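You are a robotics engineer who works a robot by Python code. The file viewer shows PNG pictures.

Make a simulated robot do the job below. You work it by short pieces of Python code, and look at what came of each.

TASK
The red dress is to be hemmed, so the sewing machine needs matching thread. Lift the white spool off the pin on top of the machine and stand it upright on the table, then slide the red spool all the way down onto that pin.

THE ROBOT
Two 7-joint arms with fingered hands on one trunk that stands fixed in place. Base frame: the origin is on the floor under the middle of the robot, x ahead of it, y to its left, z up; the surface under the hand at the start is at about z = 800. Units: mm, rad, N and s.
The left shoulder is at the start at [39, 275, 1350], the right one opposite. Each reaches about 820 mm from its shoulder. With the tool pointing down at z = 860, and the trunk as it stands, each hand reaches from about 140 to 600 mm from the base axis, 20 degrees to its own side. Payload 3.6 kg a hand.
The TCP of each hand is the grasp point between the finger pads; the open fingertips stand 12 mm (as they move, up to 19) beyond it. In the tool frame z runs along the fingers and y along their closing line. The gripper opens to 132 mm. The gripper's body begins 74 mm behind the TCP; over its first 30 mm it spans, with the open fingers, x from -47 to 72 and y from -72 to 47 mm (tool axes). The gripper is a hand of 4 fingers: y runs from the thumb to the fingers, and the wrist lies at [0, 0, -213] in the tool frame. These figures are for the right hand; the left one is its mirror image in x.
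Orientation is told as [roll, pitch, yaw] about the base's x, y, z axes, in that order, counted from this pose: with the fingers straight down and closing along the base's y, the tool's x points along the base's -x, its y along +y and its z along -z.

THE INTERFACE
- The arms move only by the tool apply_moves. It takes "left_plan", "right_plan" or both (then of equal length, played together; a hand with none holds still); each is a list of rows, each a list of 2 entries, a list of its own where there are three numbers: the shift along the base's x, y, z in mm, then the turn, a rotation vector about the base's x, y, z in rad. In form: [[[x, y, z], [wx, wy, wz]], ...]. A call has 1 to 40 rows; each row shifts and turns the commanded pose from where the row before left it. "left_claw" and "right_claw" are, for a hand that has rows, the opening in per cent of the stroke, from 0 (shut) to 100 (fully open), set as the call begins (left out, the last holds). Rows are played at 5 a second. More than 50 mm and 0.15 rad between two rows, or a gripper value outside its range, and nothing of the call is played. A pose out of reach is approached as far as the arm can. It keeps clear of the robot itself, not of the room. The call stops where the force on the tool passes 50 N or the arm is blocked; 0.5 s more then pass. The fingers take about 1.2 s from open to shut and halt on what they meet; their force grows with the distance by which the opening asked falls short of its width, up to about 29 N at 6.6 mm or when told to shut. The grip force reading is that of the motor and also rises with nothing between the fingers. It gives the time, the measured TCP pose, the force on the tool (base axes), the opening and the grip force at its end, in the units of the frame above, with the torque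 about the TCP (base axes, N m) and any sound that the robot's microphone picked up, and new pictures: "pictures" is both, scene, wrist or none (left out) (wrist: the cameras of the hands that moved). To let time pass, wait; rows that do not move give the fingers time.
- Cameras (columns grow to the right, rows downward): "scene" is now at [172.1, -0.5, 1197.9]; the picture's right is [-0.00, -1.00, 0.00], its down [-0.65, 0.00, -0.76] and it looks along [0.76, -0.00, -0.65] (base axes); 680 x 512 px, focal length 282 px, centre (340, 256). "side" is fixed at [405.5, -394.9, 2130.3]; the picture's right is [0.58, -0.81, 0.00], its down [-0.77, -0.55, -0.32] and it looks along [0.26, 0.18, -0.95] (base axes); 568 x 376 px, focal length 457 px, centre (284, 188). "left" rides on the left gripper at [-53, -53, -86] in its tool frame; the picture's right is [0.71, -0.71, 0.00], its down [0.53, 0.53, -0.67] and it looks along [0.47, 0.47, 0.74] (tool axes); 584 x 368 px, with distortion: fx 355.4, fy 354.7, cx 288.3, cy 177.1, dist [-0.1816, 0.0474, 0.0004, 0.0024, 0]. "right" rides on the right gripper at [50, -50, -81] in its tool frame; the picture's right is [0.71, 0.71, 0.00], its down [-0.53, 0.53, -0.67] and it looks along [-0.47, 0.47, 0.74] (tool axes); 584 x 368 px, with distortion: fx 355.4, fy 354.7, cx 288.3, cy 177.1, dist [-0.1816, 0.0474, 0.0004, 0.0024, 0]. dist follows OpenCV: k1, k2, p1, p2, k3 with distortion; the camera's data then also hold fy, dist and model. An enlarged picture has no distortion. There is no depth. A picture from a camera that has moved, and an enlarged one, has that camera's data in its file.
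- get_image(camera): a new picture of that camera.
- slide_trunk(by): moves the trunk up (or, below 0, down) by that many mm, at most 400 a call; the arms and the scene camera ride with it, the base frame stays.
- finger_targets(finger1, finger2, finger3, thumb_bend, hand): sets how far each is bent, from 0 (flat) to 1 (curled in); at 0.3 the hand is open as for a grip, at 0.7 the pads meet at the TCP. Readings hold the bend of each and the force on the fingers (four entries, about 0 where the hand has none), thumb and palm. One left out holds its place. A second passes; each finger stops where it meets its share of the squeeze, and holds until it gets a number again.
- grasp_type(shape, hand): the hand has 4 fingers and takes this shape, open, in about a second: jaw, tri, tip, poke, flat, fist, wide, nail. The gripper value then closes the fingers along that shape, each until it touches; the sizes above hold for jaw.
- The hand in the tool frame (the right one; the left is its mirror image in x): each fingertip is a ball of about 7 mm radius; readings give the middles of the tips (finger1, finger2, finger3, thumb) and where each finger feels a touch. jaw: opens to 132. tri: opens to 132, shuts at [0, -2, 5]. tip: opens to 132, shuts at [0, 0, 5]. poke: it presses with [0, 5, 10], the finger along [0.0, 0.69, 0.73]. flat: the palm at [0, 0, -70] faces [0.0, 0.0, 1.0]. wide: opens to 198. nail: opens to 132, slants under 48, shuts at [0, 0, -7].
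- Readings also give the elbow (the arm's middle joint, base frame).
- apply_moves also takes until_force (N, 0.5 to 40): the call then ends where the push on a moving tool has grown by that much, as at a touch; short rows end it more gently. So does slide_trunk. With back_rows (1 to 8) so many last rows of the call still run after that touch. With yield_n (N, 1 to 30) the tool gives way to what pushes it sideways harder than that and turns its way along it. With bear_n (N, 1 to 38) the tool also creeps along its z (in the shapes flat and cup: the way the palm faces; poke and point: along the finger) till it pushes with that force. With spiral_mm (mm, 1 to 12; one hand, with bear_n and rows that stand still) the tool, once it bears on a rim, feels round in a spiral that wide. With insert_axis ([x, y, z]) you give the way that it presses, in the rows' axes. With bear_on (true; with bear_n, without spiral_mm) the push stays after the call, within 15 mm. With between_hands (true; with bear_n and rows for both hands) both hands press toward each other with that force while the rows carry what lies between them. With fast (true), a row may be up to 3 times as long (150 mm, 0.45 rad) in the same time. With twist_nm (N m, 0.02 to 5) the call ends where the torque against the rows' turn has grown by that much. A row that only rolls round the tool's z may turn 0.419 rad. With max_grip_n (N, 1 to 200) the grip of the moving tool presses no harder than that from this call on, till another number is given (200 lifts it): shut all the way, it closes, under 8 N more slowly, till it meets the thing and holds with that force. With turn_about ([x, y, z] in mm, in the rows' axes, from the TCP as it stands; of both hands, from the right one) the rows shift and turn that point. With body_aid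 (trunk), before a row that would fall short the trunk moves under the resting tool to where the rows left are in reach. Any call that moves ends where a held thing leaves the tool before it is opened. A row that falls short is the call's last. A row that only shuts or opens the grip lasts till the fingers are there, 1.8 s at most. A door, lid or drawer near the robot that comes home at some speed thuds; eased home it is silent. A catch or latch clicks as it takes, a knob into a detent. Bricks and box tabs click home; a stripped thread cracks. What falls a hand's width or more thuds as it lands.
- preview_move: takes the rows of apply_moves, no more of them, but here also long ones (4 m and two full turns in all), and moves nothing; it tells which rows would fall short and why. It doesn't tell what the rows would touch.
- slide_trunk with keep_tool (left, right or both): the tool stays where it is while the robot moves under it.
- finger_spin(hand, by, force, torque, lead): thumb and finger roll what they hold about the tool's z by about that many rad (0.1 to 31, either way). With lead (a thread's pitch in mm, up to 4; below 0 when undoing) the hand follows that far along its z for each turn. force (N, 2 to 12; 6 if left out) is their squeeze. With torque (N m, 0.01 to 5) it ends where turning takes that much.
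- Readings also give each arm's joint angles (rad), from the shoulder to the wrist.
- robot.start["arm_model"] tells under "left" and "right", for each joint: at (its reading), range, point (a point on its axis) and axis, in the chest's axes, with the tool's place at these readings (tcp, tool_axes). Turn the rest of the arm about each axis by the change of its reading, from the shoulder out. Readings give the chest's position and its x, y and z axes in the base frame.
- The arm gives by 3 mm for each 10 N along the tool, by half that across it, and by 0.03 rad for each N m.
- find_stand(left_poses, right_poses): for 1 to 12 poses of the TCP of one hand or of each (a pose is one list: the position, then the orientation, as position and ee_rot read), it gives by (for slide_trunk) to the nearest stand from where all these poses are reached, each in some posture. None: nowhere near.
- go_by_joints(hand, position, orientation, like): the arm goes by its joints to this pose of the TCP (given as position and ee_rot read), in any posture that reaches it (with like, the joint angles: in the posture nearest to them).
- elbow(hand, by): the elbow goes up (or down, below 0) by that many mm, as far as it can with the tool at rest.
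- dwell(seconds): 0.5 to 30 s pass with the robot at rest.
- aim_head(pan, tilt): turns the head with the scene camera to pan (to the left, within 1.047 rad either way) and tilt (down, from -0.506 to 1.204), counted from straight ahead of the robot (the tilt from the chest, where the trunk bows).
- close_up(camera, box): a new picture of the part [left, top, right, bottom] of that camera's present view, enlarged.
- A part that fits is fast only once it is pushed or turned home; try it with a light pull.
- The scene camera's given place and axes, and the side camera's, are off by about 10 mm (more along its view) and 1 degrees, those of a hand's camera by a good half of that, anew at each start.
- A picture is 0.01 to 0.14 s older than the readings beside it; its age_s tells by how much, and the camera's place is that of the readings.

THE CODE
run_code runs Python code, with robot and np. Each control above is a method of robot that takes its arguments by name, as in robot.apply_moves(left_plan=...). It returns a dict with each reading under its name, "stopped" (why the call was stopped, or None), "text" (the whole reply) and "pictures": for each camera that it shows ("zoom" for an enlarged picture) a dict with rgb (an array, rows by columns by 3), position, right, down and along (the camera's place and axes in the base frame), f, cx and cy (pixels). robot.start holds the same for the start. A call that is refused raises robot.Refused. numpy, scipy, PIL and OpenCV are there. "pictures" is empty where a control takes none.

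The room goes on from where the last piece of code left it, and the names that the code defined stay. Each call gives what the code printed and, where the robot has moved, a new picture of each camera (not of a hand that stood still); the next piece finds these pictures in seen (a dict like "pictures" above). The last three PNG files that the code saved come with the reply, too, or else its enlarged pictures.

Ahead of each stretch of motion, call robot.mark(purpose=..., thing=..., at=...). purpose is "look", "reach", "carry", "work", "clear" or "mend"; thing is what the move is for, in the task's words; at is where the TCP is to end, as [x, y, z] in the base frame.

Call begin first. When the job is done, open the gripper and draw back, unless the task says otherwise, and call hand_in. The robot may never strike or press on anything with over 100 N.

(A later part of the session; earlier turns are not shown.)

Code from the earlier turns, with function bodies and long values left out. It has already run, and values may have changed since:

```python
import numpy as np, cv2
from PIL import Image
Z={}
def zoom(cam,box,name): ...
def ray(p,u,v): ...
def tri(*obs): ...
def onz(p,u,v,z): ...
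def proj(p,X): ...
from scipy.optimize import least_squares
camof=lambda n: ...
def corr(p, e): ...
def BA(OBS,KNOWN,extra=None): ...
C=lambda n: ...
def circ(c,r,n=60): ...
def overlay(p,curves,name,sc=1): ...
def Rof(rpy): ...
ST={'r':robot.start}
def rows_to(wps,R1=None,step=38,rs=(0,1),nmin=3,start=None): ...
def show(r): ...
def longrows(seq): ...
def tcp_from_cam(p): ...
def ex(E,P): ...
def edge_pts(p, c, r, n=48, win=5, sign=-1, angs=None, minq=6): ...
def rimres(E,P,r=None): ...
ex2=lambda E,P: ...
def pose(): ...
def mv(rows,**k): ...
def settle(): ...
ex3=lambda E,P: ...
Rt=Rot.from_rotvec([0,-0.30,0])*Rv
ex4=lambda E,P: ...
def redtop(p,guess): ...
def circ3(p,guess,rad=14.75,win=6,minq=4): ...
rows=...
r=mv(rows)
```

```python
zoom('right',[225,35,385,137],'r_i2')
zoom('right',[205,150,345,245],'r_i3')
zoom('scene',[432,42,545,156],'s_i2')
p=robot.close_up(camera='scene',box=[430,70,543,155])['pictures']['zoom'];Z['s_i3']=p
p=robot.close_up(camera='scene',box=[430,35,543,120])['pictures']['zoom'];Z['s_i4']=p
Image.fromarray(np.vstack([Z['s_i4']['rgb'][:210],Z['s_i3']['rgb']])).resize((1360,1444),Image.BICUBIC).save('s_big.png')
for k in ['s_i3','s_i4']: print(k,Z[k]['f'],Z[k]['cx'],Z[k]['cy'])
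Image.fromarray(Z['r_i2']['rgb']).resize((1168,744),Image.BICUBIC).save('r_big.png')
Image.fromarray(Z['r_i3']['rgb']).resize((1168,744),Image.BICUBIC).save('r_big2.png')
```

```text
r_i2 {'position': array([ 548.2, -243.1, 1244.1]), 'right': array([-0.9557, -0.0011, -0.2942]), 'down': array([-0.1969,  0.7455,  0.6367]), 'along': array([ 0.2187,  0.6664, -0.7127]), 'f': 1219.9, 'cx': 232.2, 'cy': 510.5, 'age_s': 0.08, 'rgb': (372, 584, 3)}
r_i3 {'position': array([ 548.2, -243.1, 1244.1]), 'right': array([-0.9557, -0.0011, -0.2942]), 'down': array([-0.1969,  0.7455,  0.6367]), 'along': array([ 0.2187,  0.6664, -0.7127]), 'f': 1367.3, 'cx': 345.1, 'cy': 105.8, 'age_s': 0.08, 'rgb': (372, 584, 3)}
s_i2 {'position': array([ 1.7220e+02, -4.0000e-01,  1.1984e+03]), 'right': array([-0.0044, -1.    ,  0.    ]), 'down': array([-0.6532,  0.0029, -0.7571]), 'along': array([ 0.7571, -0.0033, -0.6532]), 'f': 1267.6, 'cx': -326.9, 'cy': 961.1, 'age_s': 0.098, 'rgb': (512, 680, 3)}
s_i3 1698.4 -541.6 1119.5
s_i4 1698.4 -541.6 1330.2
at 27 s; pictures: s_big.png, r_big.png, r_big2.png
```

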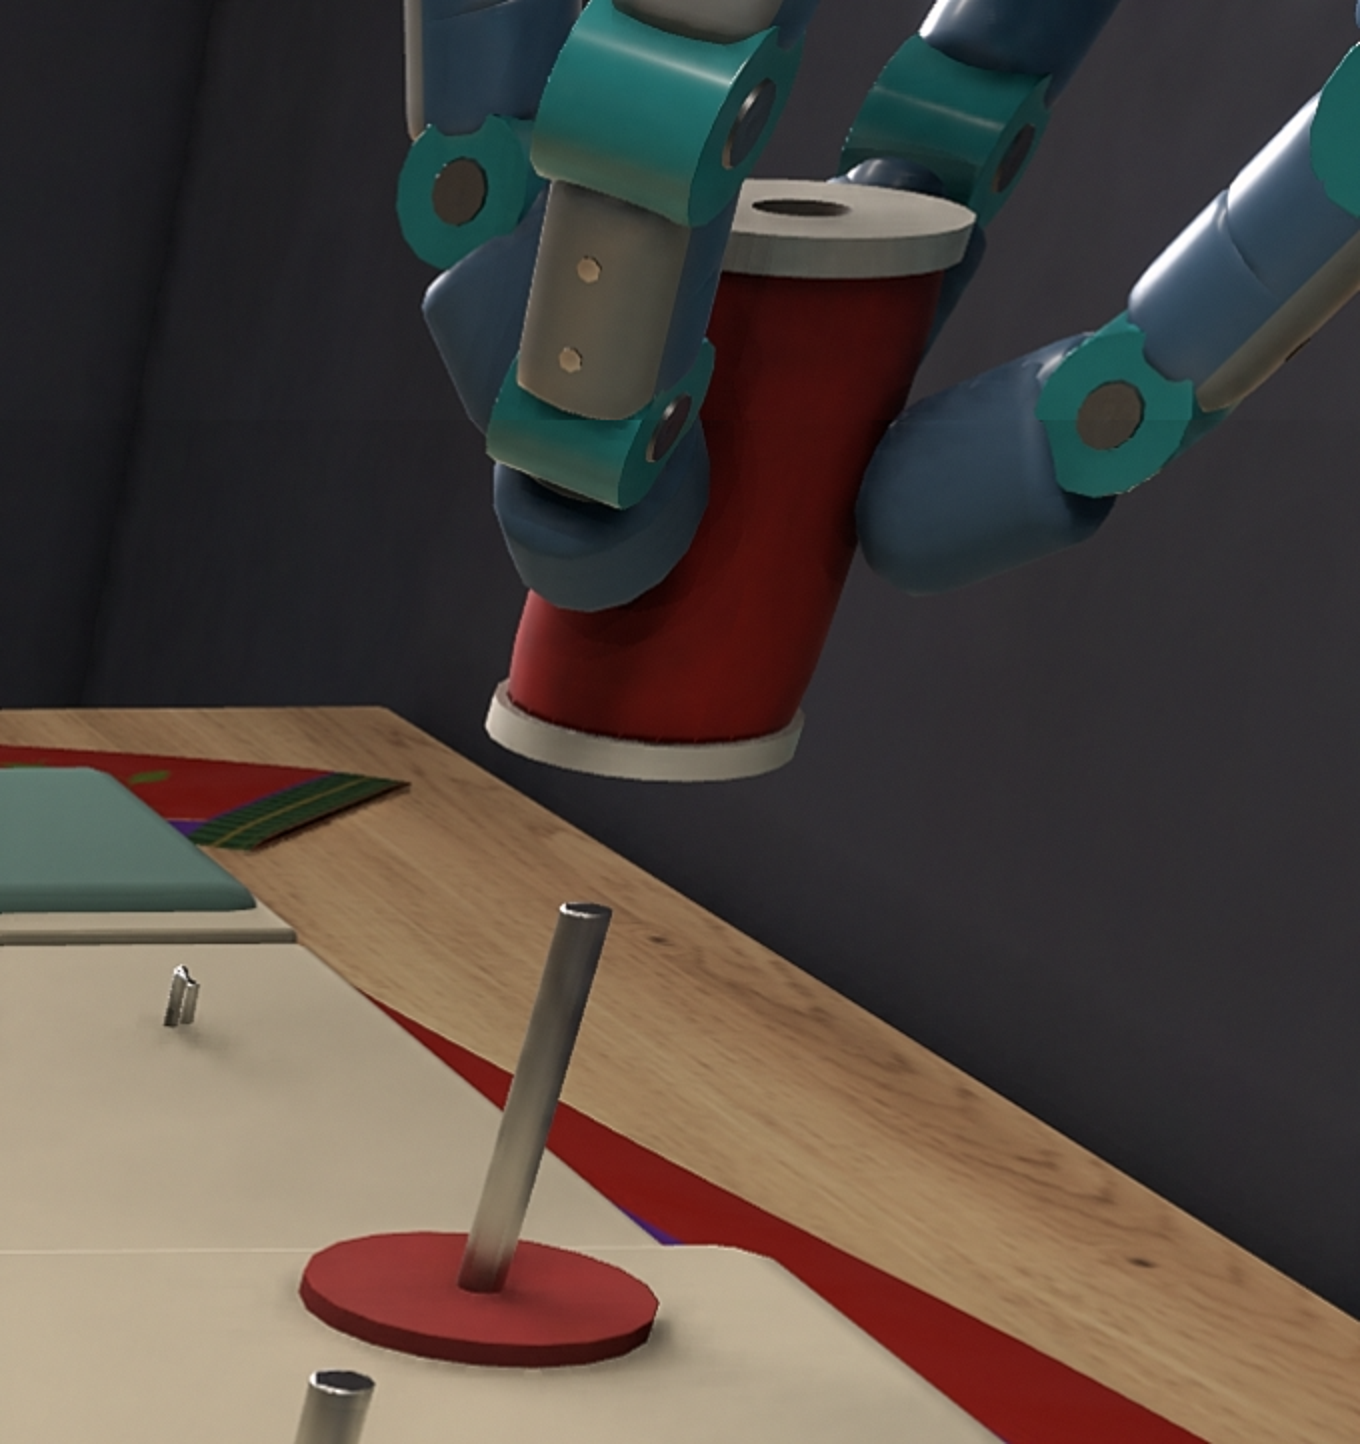

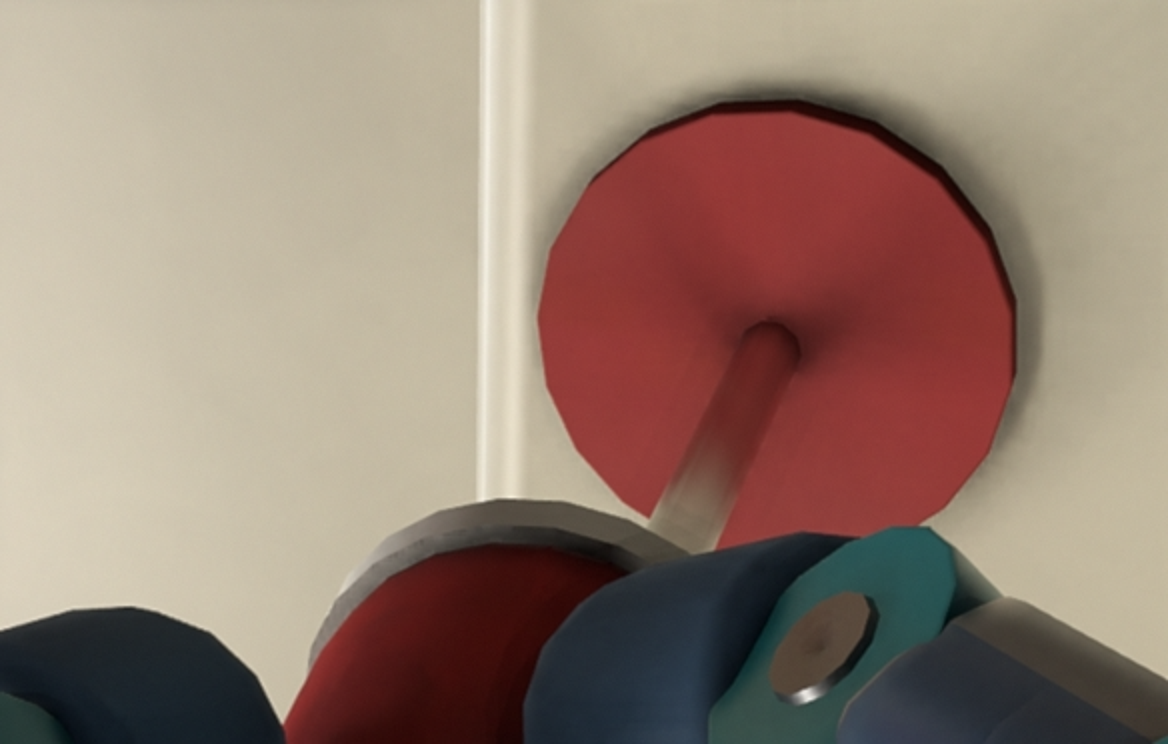

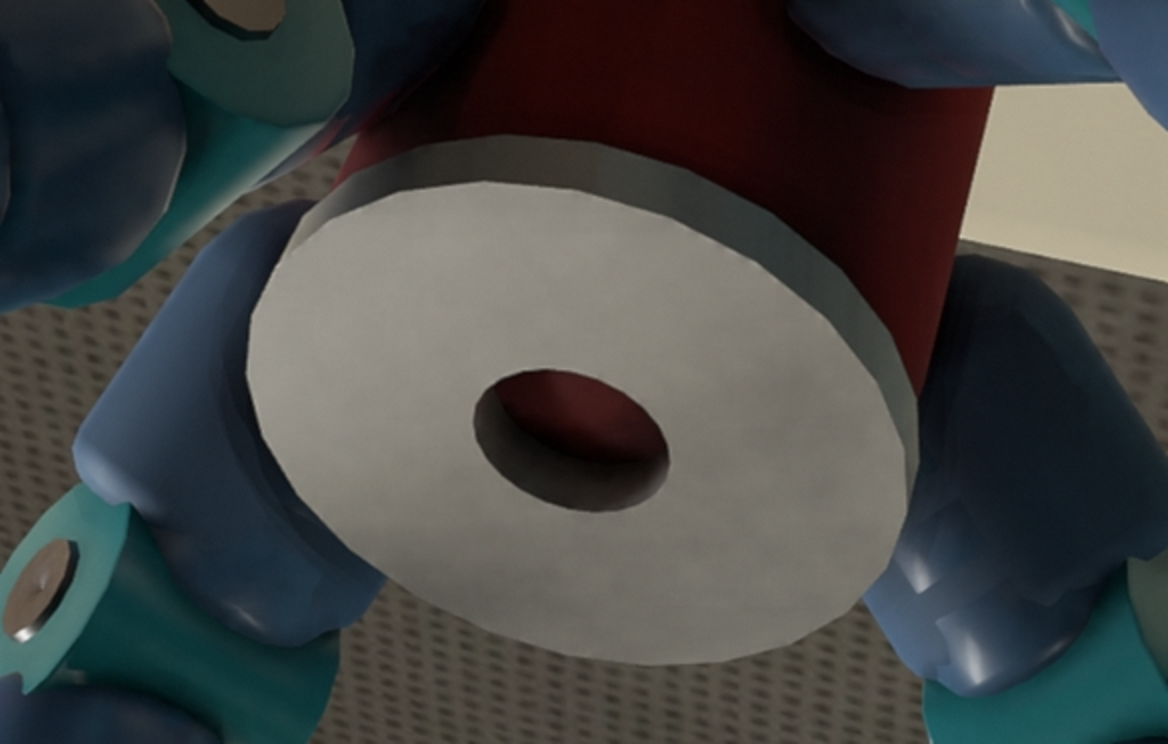

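```python
def frame(a):
    a=a/np.linalg.norm(a);e1=np.cross([0,1,0],a);e1/=np.linalg.norm(e1);return e1,np.cross(a,e1),a
def rimd(p,pts,c,a,rad):
    pts=np.array(pts,float)
    D=p['along']+((pts[:,0]-p['cx'])/p['f'])[:,None]*p['right']+((pts[:,1]-p['cy'])/p['f'])[:,None]*p['down']
    e1,e2,a=frame(a);t=np.linspace(0,2*np.pi,720)
    cu=c+rad*(np.cos(t)[:,None]*e1+np.sin(t)[:,None]*e2)
    v=cu-p['position'];uv=np.c_[p['cx']+p['f']*(v@p['right'])/(v@p['along']),p['cy']+p['f']*(v@p['down'])/(v@p['along'])]
    out=[];cc=uv.mean(0)
    for q in pts:
        i=min(np.linalg.norm(uv-q,axis=1).argmin(),718);tn=uv[i+1]-uv[i];tn/=np.linalg.norm(tn);out.append(tn[0]*(q-uv[i])[1]-tn[1]*(q-uv[i])[0])
    return np.array(out)
sb=np.array([(486,722),(500,742),(560,767),(620,778),(680,781),(750,776),(790,762),(799,748)])/2-[0,210]
st=np.array([(976,217),(800,180),(850,240),(900,189),(750,233),(940,234)])/2
rb=np.array([(310,660),(322,622),(345,580),(385,539),(440,509),(500,498),(560,503),(620,517),(670,540)])/2
rt=np.array([(248,370),(258,300),(300,240),(340,213),(410,190),(485,181),(580,190),(670,216),(755,262),(820,315),(875,385),(905,460),(905,520),(880,580),(830,625),(750,655),(660,665),(560,652),(470,625),(380,575),(310,505),(265,430)])/2
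def res(x):
    B=x[:3];a=np.array([x[3],x[4],1.]);a/=np.linalg.norm(a);H=x[5];Q=x[6:9];hp=x[9];rad=x[10];es=x[11:17];er=x[17:23]
    s3=corr(C('s_i3'),es);s4=corr(C('s_i4'),es);r2=corr(C('r_i2'),er);r3=corr(C('r_i3'),er)
    T=B+a*H;o=[]
    o+=list(proj(s4,T)-[401,103.5])+list(proj(r3,T)-[285.5,220])
    o+=list(proj(s3,Q)-[240.5,432.5])+list(proj(s3,Q+[0,0,hp])-[292.5,244.5])+list(proj(r2,Q)-[385.5,174])
    A_,B_=proj(r2,Q),proj(r2,Q+[0,0,30]);tn=(B_-A_)/np.linalg.norm(B_-A_);d=np.array([341.5,267])-A_;o+=[tn[0]*d[1]-tn[1]*d[0]]
    o+=list(rimd(s3,sb,B,a,rad))+list(rimd(s4,st,T,a,rad))+list(rimd(r2,rb,B,a,rad))+list(rimd(r3,rt,T,a,rad)/1.5)
    o+=[(H-44.8)/0.6,(rad-14.8)/0.15]+list(es[:3]/1.5)+list(es[3:]/0.004)+list(er[:3]/3)+list(er[3:]/0.006)
    return np.array(o)
x0=np.r_[571,-170,1134,0,0,44.8,571.5,-170.3,1080,39,14.8,np.zeros(12)]
s=least_squares(res,x0,x_scale='jac');x=s.x
cov=np.linalg.inv(s.jac.T@s.jac)
print('cost',s.cost,'B',x[:3].round(2),'tilt',x[3:5].round(4),'H',x[5].round(1),'Q',x[6:9].round(2),'pin',x[9].round(1),'rad',x[10].round(2),x[11:].round(3))
print('B-Q',(x[:3]-x[6:9]).round(2),[np.sqrt(cov[i,i]+cov[6+i,6+i]-2*cov[i,6+i]).round(2) for i in range(3)],np.sqrt(np.diag(cov))[3:5].round(4))
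print(s.fun.round(1))
FIT=x.copy()
```

```text
cost 13.634435001158216 B [ 571.85 -170.94 1135.65] tilt [-0.0721  0.007 ] H 44.5 Q [ 569.26 -169.59 1081.26] pin 38.6 rad 14.95 [ 4.390e-01 -1.520e-01 -2.100e-02  2.000e-03 -2.000e-03  3.000e-03
  4.540e-01  1.046e+00  1.469e+00  1.000e-03  1.000e-03  2.000e-03]
B-Q [ 2.59 -1.36 54.39] [np.float64(0.19), np.float64(0.19), np.float64(0.39)] [0.0039 0.0038]
[ 0.4  0.5 -0.1  0.8 -0.5  0.3  1.3  0.4 -0.2  0.7 -0.2 -0.4 -0.4  0.5
  0.7  0.2  0.2  0.5  1.3 -0.9 -0.4  0.   0.1 -0.7 -0.2  2.3 -0.  -0.9
 -0.6  0.5  0.2 -1.  -0.1  0.5 -0.6 -0.3  0.3  0.3 -0.2  0.2  0.4  0.7
  0.  -0.5 -0.9 -0.4 -0.1  0.6  0.5 -0.1  0.2  0.1  0.9  1.1 -0.7 -1.3
 -0.5  1.   0.3 -0.1 -0.   0.6 -0.5  0.9  0.2  0.3  0.5  0.1  0.2  0.4]
at 27 s; pictures: none, as the robot has not moved
```

```python
robot.mark(purpose='carry',thing='red spool',at=[571.5,-170.3,1154])
w=np.array([0.25,0.4,0.25,0.1]);wz=np.array([0.15,0.35,0.35,0.15])
rows=[[[float(-2.6*a),float(1.36*a),float(-12*b)],[float(0.007*a),float(0.072*a),0]] for a,b in zip(w,wz)]
r=mv(rows,turn_about=[0,0.5,-31.5]);show(r)
Z['r_9']=settle()
def q(cam,box,name):
    Z[name]=robot.close_up(camera=cam,box=box)['pictures']['zoom'];return Z[name]
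q('right',[225,45,385,147],'r_j2');q('right',[205,150,345,245],'r_j3');q('scene',[430,70,543,155],'s_j3');q('scene',[430,35,543,120],'s_j4')
Image.fromarray(np.vstack([Z['s_j4']['rgb'][:210],Z['s_j3']['rgb']])).resize((1360,1444),Image.BICUBIC).save('s_big.png')
Image.fromarray(Z['r_j2']['rgb']).resize((1168,744),Image.BICUBIC).save('r_big.png')
Image.fromarray(Z['r_j3']['rgb']).resize((1168,744),Image.BICUBIC).save('r_big2.png')
```

```text
stopped None
time_s 28.0
right_position [572.1, -172.8, 1153.6]
right_ee_rot [-0.156, -0.161, 0.796]
right_contact_force [-0.3, -0.4, 0.1]
right_moment [0.0, -0.01, 0.0]
right_finger_gap 25.3
right_grip_force 7.2
right_finger forces [6.3, 6.8, 5.3, 0.1, 5.4, 0.1]
right_fingertips [[21.1, 0.3, 5.0], [-0.5, 22.9, 5.0], [-17.8, 0.1, 5.1], [0.7, -16.4, 4.4]]
right_joint angles [1.388, 0.721, -1.098, 1.408, -1.808, 1.552, 1.728]
right_elbow [330.9, -387.5, 1331.4]
settled [ 572.5 -169.2 1153. ] [-0.1541 -0.1601  0.7965]
at 28 s; pictures: scene, right, side, s_big.png, r_big.png, r_big2.png
```

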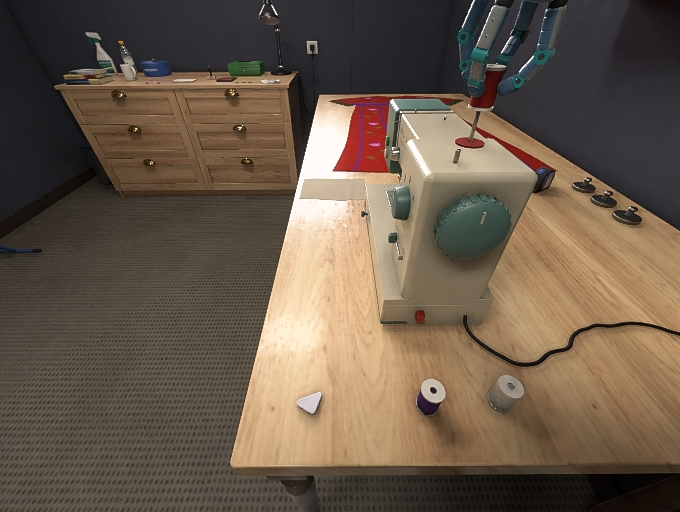

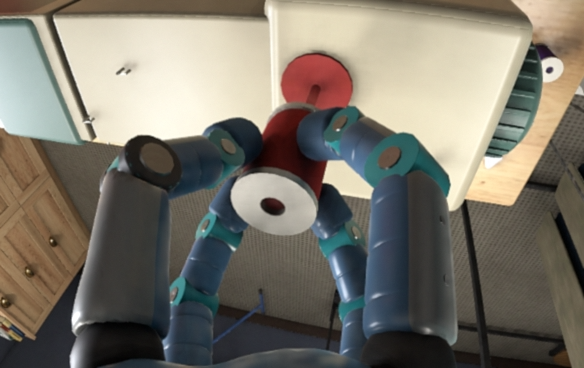

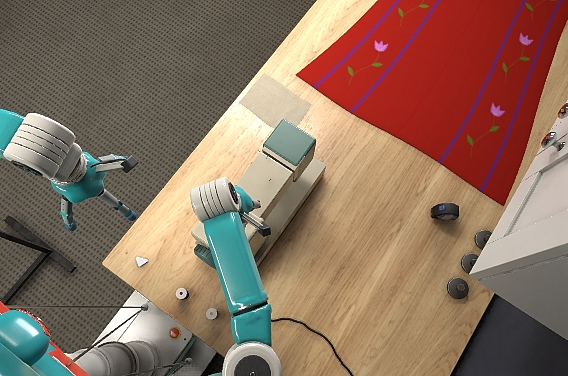

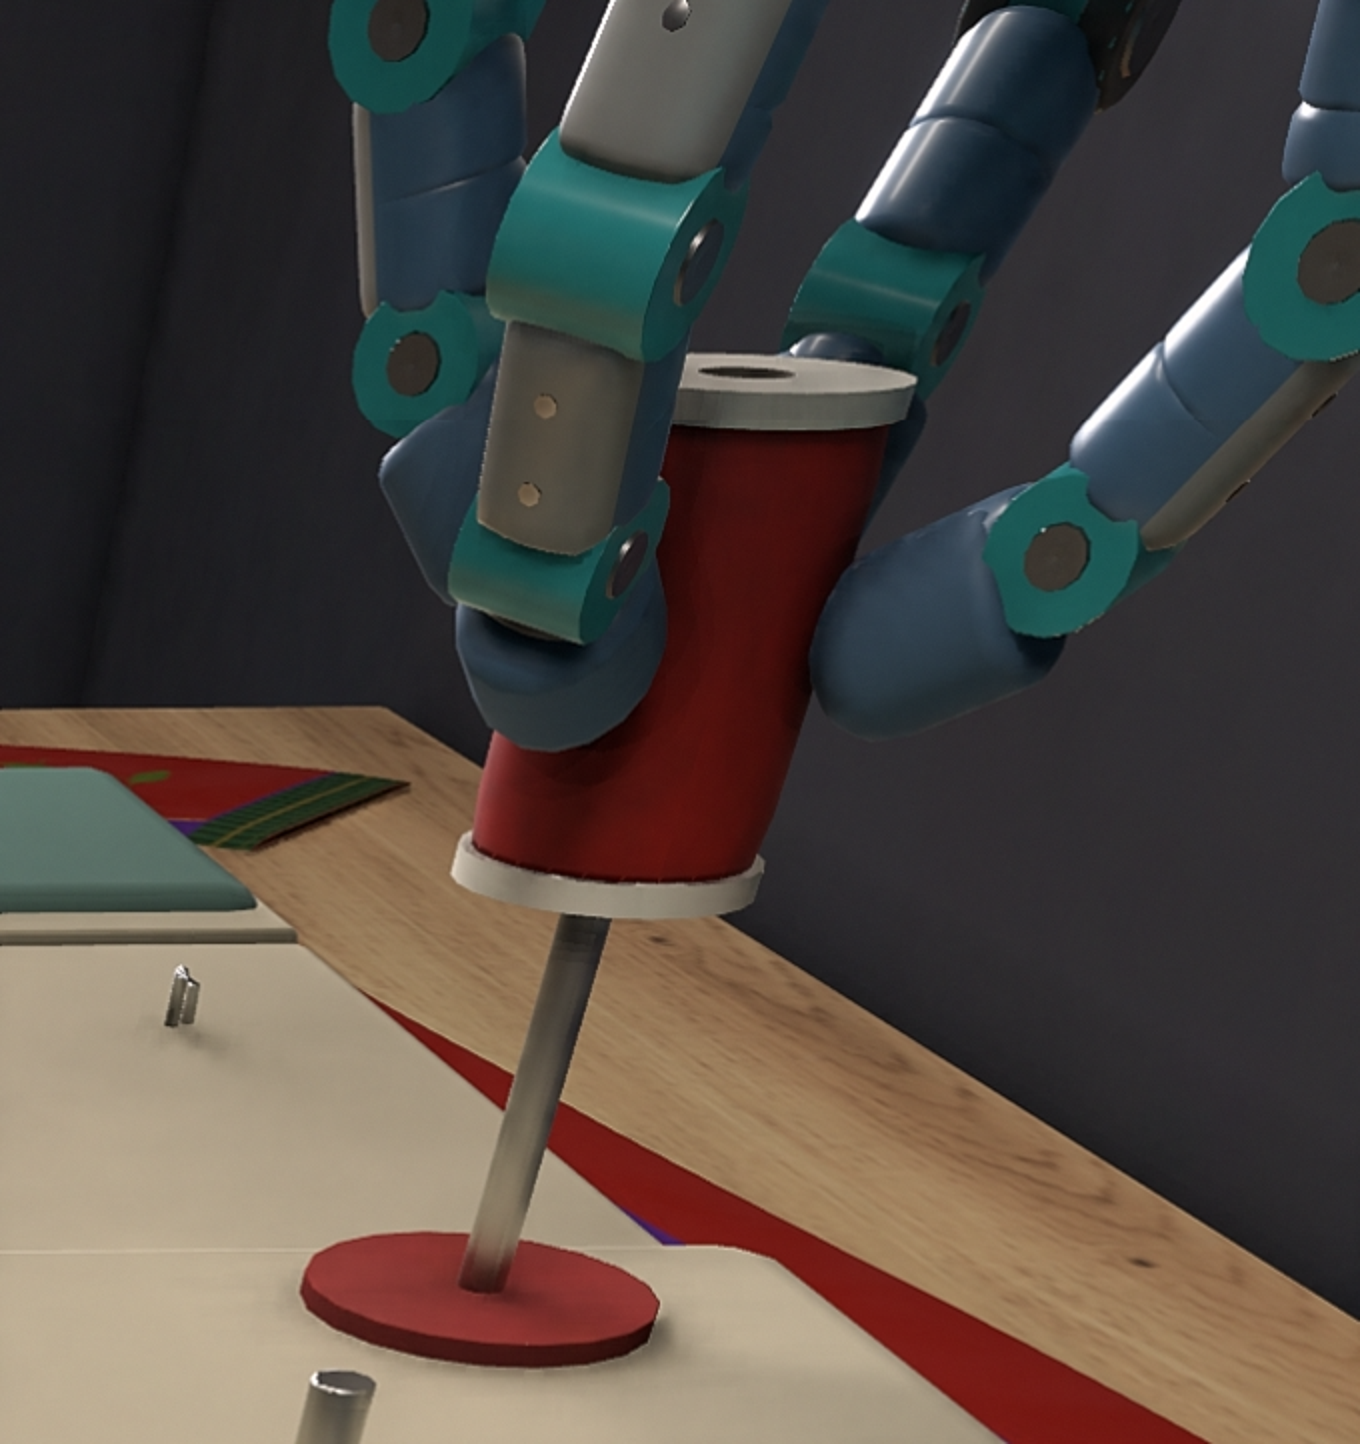

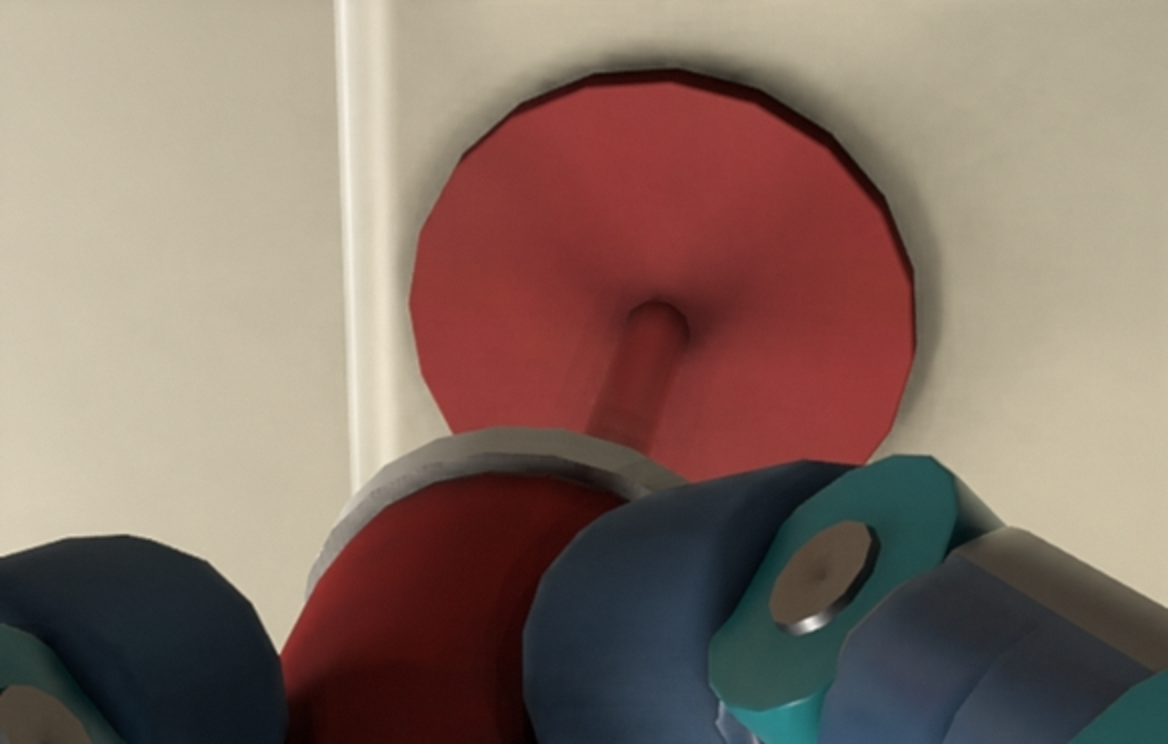

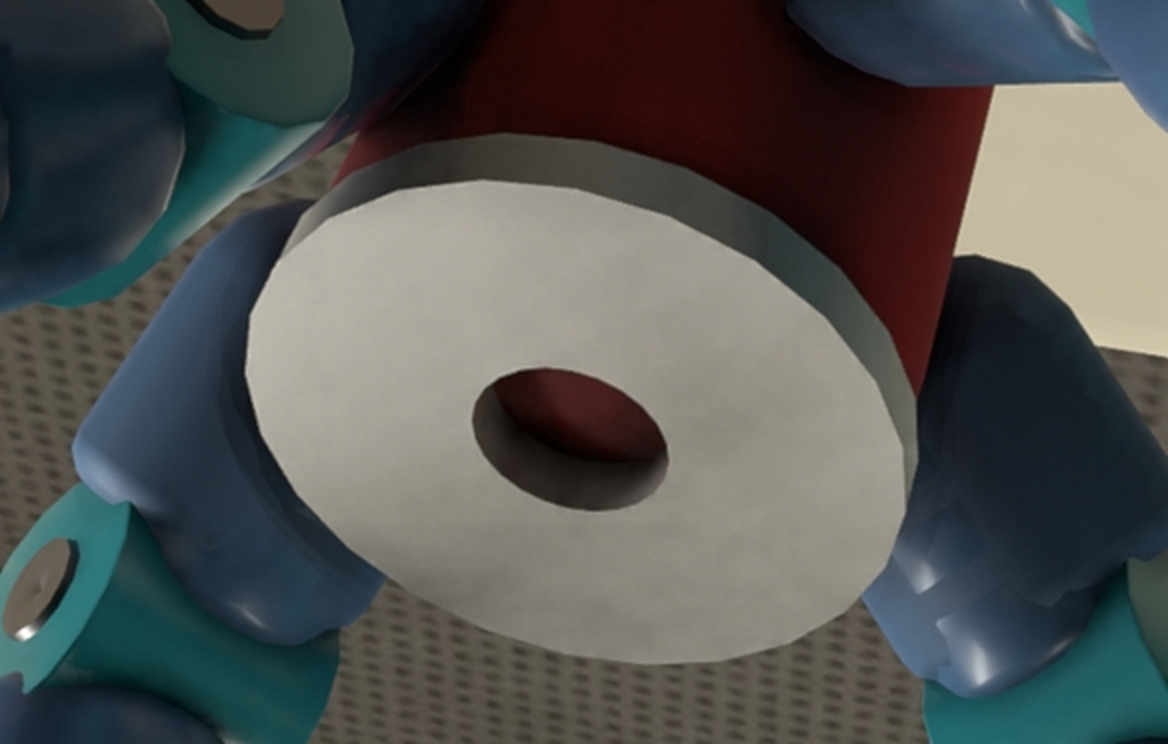

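```python
sb=np.array([(452,873),(470,889),(510,904),(560,914),(630,919),(690,918),(740,911),(757,899)])/2-[0,210]
st=np.array([(917,379),(750,354),(800,393),(860,364),(700,389),(880,391)])/2
rb=np.array([(308,590),(322,550),(345,509),(385,468),(440,438),(500,426),(560,431),(620,446),(670,470)])/2
def res2(x):
    B=x[:3];a=np.array([x[3],x[4],1.]);a/=np.linalg.norm(a);H=x[5];Q=x[6:9];hp=x[9];rad=x[10];es=x[11:17];er=x[17:23]
    s3=corr(C('s_j3'),es);s4=corr(C('s_j4'),es);r2=corr(C('r_j2'),er);r3=corr(C('r_j3'),er)
    T=B+a*H;o=[]
    o+=list(proj(s4,T)-[373.5,186])+list(proj(r3,T)-[285,219.7])
    o+=list(proj(s3,Q)-[241,432.5])+list(proj(s3,Q+[0,0,hp])-[293,244.5])+list(proj(r2,Q)-[329,164.5])
    o+=list(rimd(s3,sb,B,a,rad))+list(rimd(s4,st,T,a,rad))+list(rimd(r2,rb,B,a,rad))+list(rimd(r3,rt-[0.5,0.4],T,a,rad)/1.5)
    o+=[(H-44.6)/0.4,(rad-14.9)/0.15]+list(es[:3]/1.5)+list(es[3:]/0.004)+list(er[:3]/3)+list(er[3:]/0.006)
    return np.array(o)
x0=FIT.copy();x0[:5]=[569.5,-169.6,1123.5,0,0]
s=least_squares(res2,x0,x_scale='jac');x=s.x
print('cost',s.cost,'B-Q',(x[:3]-x[6:9]).round(2),'tilt',x[3:5].round(4),'pin',x[9].round(1));print(s.fun.round(1))
FIT2=x.copy()
```

```text
cost 12.798177474936628 B-Q [-0.14 -0.44 41.25] tilt [ 0.0061 -0.0048] pin 38.6
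[ 0.8  0.4 -0.   0.7 -0.6  0.3  1.2  0.3 -0.4  0.5 -1.1 -0.4  0.5  0.8
  0.1 -0.1  0.7  0.8 -0.6  0.  -0.6 -0.2 -0.3 -0.3  2.6 -0.4 -1.3 -0.7
  0.4  0.7 -0.5 -0.1  0.  -0.4 -0.1  0.3  0.3 -0.3  0.1  0.3  0.6 -0.
 -0.5 -0.7 -0.2  0.1  0.7  0.5 -0.3 -0.  -0.1  0.8  1.  -0.6 -1.1  0.
  0.4  0.  -0.1  0.   0.7 -0.7  0.8  0.3  0.   0.1  0.2  0.3  0.1]
at 28 s; pictures: none, as the robot has not moved
```

```python
robot.mark(purpose='carry',thing='red spool',at=[572,-170.5,1112])
rows=[[[0.1,0.4,-1.5],[0,0,0]],[[0,0,-2],[0,0,0]],[[0,0,-3],[0,0,0]]]+[[[0,0,-5],[0,0,0]]]*6+[[[0,0,-3],[0,0,0]]]+[[[0,0,-1.5],[0,0,0]]]*5
r=mv(rows,until_force=3);show(r)
Z['r_10']=settle()
zoom('scene',[420,80,534,166],'s_k1')
```

```text
stopped stopped in row 15 (right hand): the force on the tool changed by as much as was asked; the commanded pose now lies on the row's line, as far along as the tool got
time_s 31.5
right_position [571.2, -170.5, 1112.5]
right_ee_rot [-0.156, -0.161, 0.796]
right_contact_force [-0.2, -0.8, 0.3]
right_moment [0.0, -0.03, -0.04]
right_finger_gap 26.2
right_grip_force 8.9
right_finger forces [8.5, 9.3, 7.1, 0.1, 6.8, 0.0]
right_fingertips [[19.7, -0.2, 4.6], [-0.7, 21.9, 4.3], [-17.8, 0.1, 5.1], [0.7, -16.4, 4.4]]
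right_joint angles [1.328, 0.696, -1.131, 1.405, -1.859, 1.487, 1.737]
right_elbow [331.2, -386.6, 1312.4]
settled [ 571.  -167.8 1111.1] [-0.1566 -0.1583  0.7971]
s_k1 {'position': array([ 1.7200e+02, -4.0000e-01,  1.1984e+03]), 'right': array([-0.0044, -1.    ,  0.    ]), 'down': array([-0.6531,  0.0029, -0.7572]), 'along': array([ 0.7572, -0.0033, -0.6531]), 'f': 1680.3, 'cx': -475.6, 'cy': 1047.8, 'age_s': 0.088, 'rgb': (512, 680, 3)}
at 31 s; pictures: scene, right, side, s_k1.png
```

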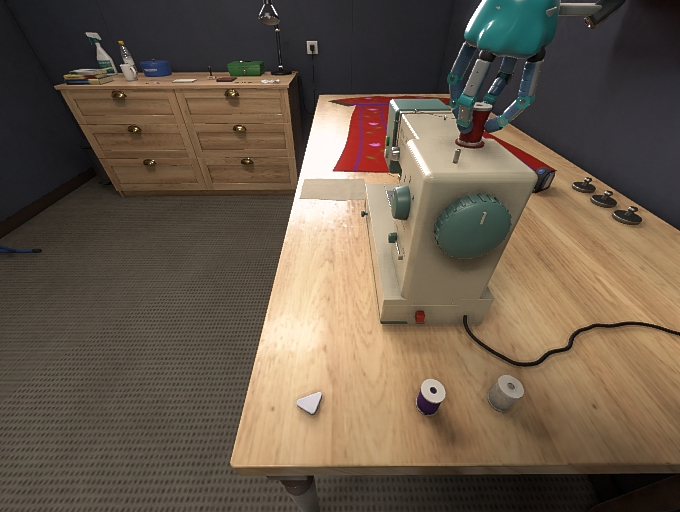

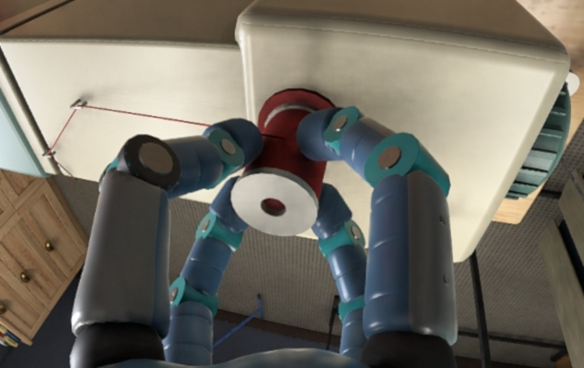

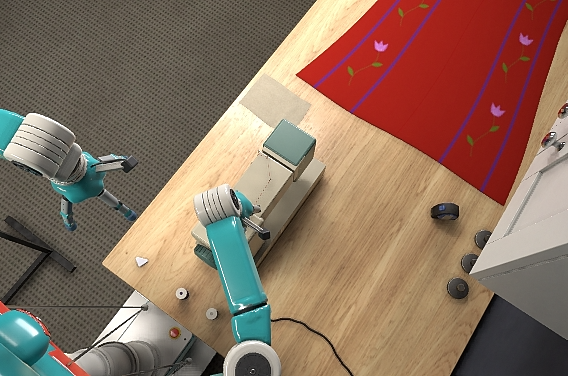

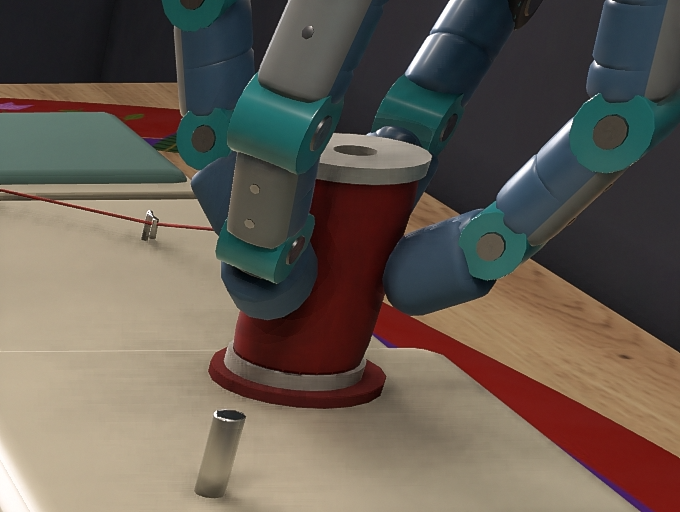

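```python
ST['p']=np.array([571.2,-169.5,1112.0]);p0=ST['p'].copy()
robot.mark(purpose='clear',thing='red spool',at=[505,-255,1240])
r=mv([[[0,0,0],[0,0,0]]],right_claw=48);show(r)
if r['right_finger_gap']>45:
    ST['p']=p0.copy()
    rows=rows_to([p0+[-4,0,30],p0+[-12,-5,62],[505,-255,1240]],None,step=32)
    r=mv(rows);show(r)
zoom('scene',[420,85,534,171],'s_end')
zoom('scene',[400,340,560,450],'s_end2')
zoom('side',[150,190,290,330],'d_end')
```

```text
stopped None
time_s 32.8
right_position [571.5, -170.6, 1112.3]
right_ee_rot [-0.156, -0.161, 0.796]
right_contact_force [0.3, 0.5, -0.2]
right_moment [0.0, 0.02, -0.01]
right_finger_gap 63.4
right_grip_force 0.1
right_finger forces [0.0, 0.1, 0.1, 0.0, 0.0, 0.0]
right_fingertips [[38.3, 0.0, 4.7], [0.2, 37.7, 4.9], [-38.3, -0.1, 4.9], [0.1, -38.7, 4.7]]
right_joint angles [1.326, 0.696, -1.131, 1.405, -1.861, 1.487, 1.737]
right_elbow [331.2, -386.6, 1312.4]
stopped None
time_s 34.9
right_position [505.6, -255.8, 1239.7]
right_ee_rot [-0.158, -0.162, 0.798]
right_contact_force [0.0, -0.4, -0.8]
right_moment [0.0, -0.02, -0.06]
right_finger_gap 63.7
right_grip_force 0.0
right_finger forces [0.0, 0.1, 0.0, 0.0, 0.1, 0.1]
right_fingertips [[38.3, 0.0, 4.7], [0.2, 37.7, 4.9], [-38.3, -0.1, 4.9], [0.1, -38.7, 4.7]]
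right_joint angles [1.391, 1.059, -0.956, 1.744, -1.63, 1.695, 1.749]
right_elbow [282.1, -476.4, 1373.9]
s_end {'position': array([ 1.7200e+02, -6.0000e-01,  1.1984e+03]), 'right': array([-4.4e-03, -1.0e+00, -1.0e-04]), 'down': array([-0.6531,  0.003 , -0.7572]), 'along': array([ 0.7572, -0.0032, -0.6532]), 'f': 1680.3, 'cx': -475.6, 'cy': 1018.0, 'age_s': 0.104, 'rgb': (512, 680, 3)}
s_end2 {'position': array([ 1.7200e+02, -6.0000e-01,  1.1984e+03]), 'right': array([-4.4e-03, -1.0e+00, -1.0e-04]), 'down': array([-0.6531,  0.003 , -0.7572]), 'along': array([ 0.7572, -0.0032, -0.6532]), 'f': 1199.5, 'cx': -255.0, 'cy': -334.8, 'age_s': 0.104, 'rgb': (512, 680, 3)}
d_end {'position': array([ 405.5, -394.9, 2130.3]), 'right': array([ 0.583 , -0.8124,  0.    ]), 'down': array([-0.771 , -0.5533, -0.3154]), 'along': array([ 0.2563,  0.1839, -0.9489]), 'f': 1226.6, 'cx': 455.9, 'cy': -5.4, 'age_s': 0.105, 'rgb': (376, 568, 3)}
at 35 s; pictures: scene, right, side, s_end.png, s_end2.png, d_end.png
```

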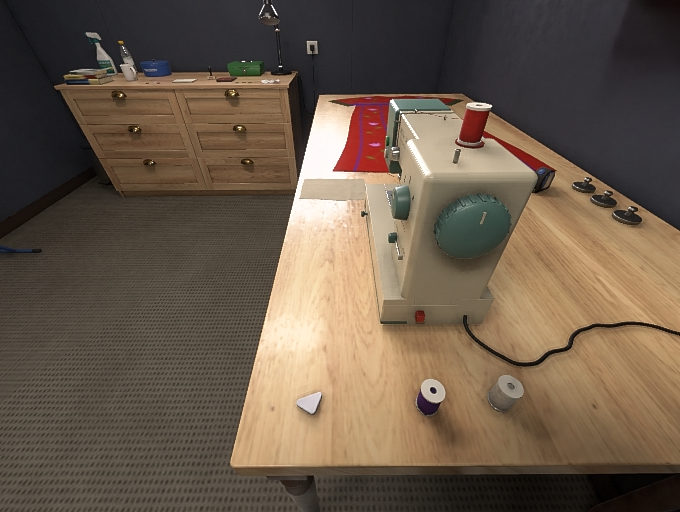

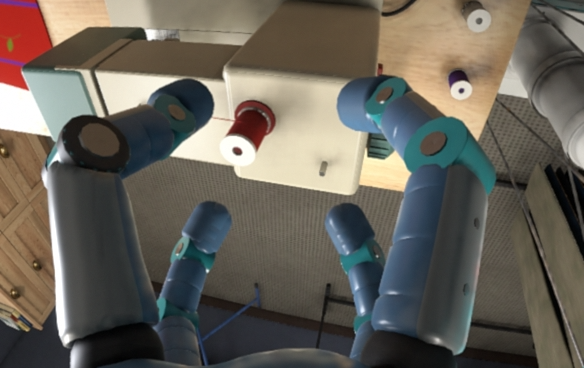

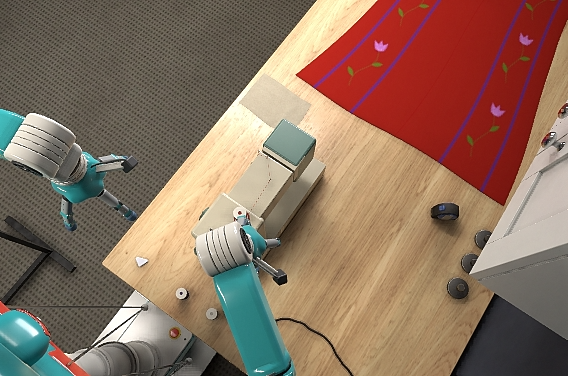

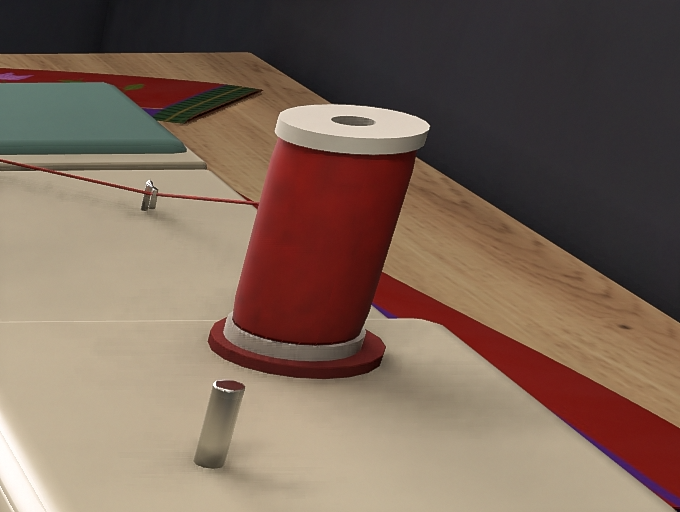

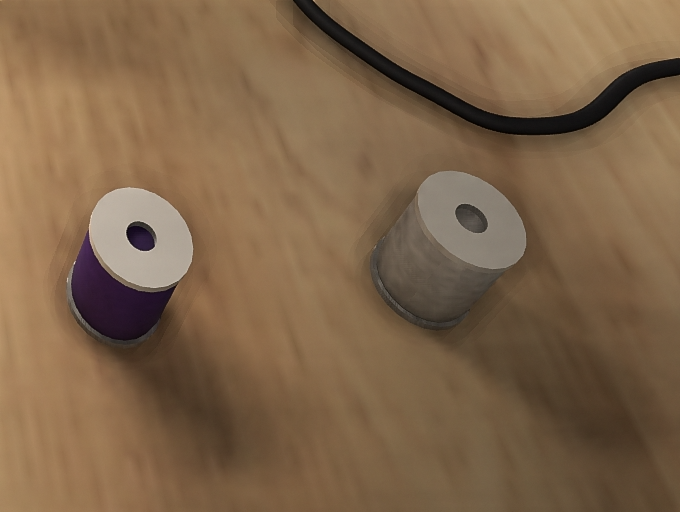

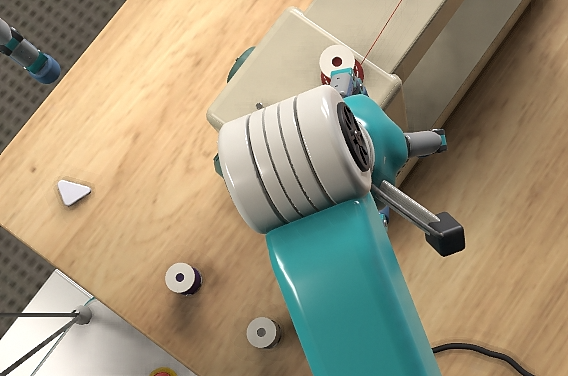

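Request:
hand_in()

```text
Handed in.
```

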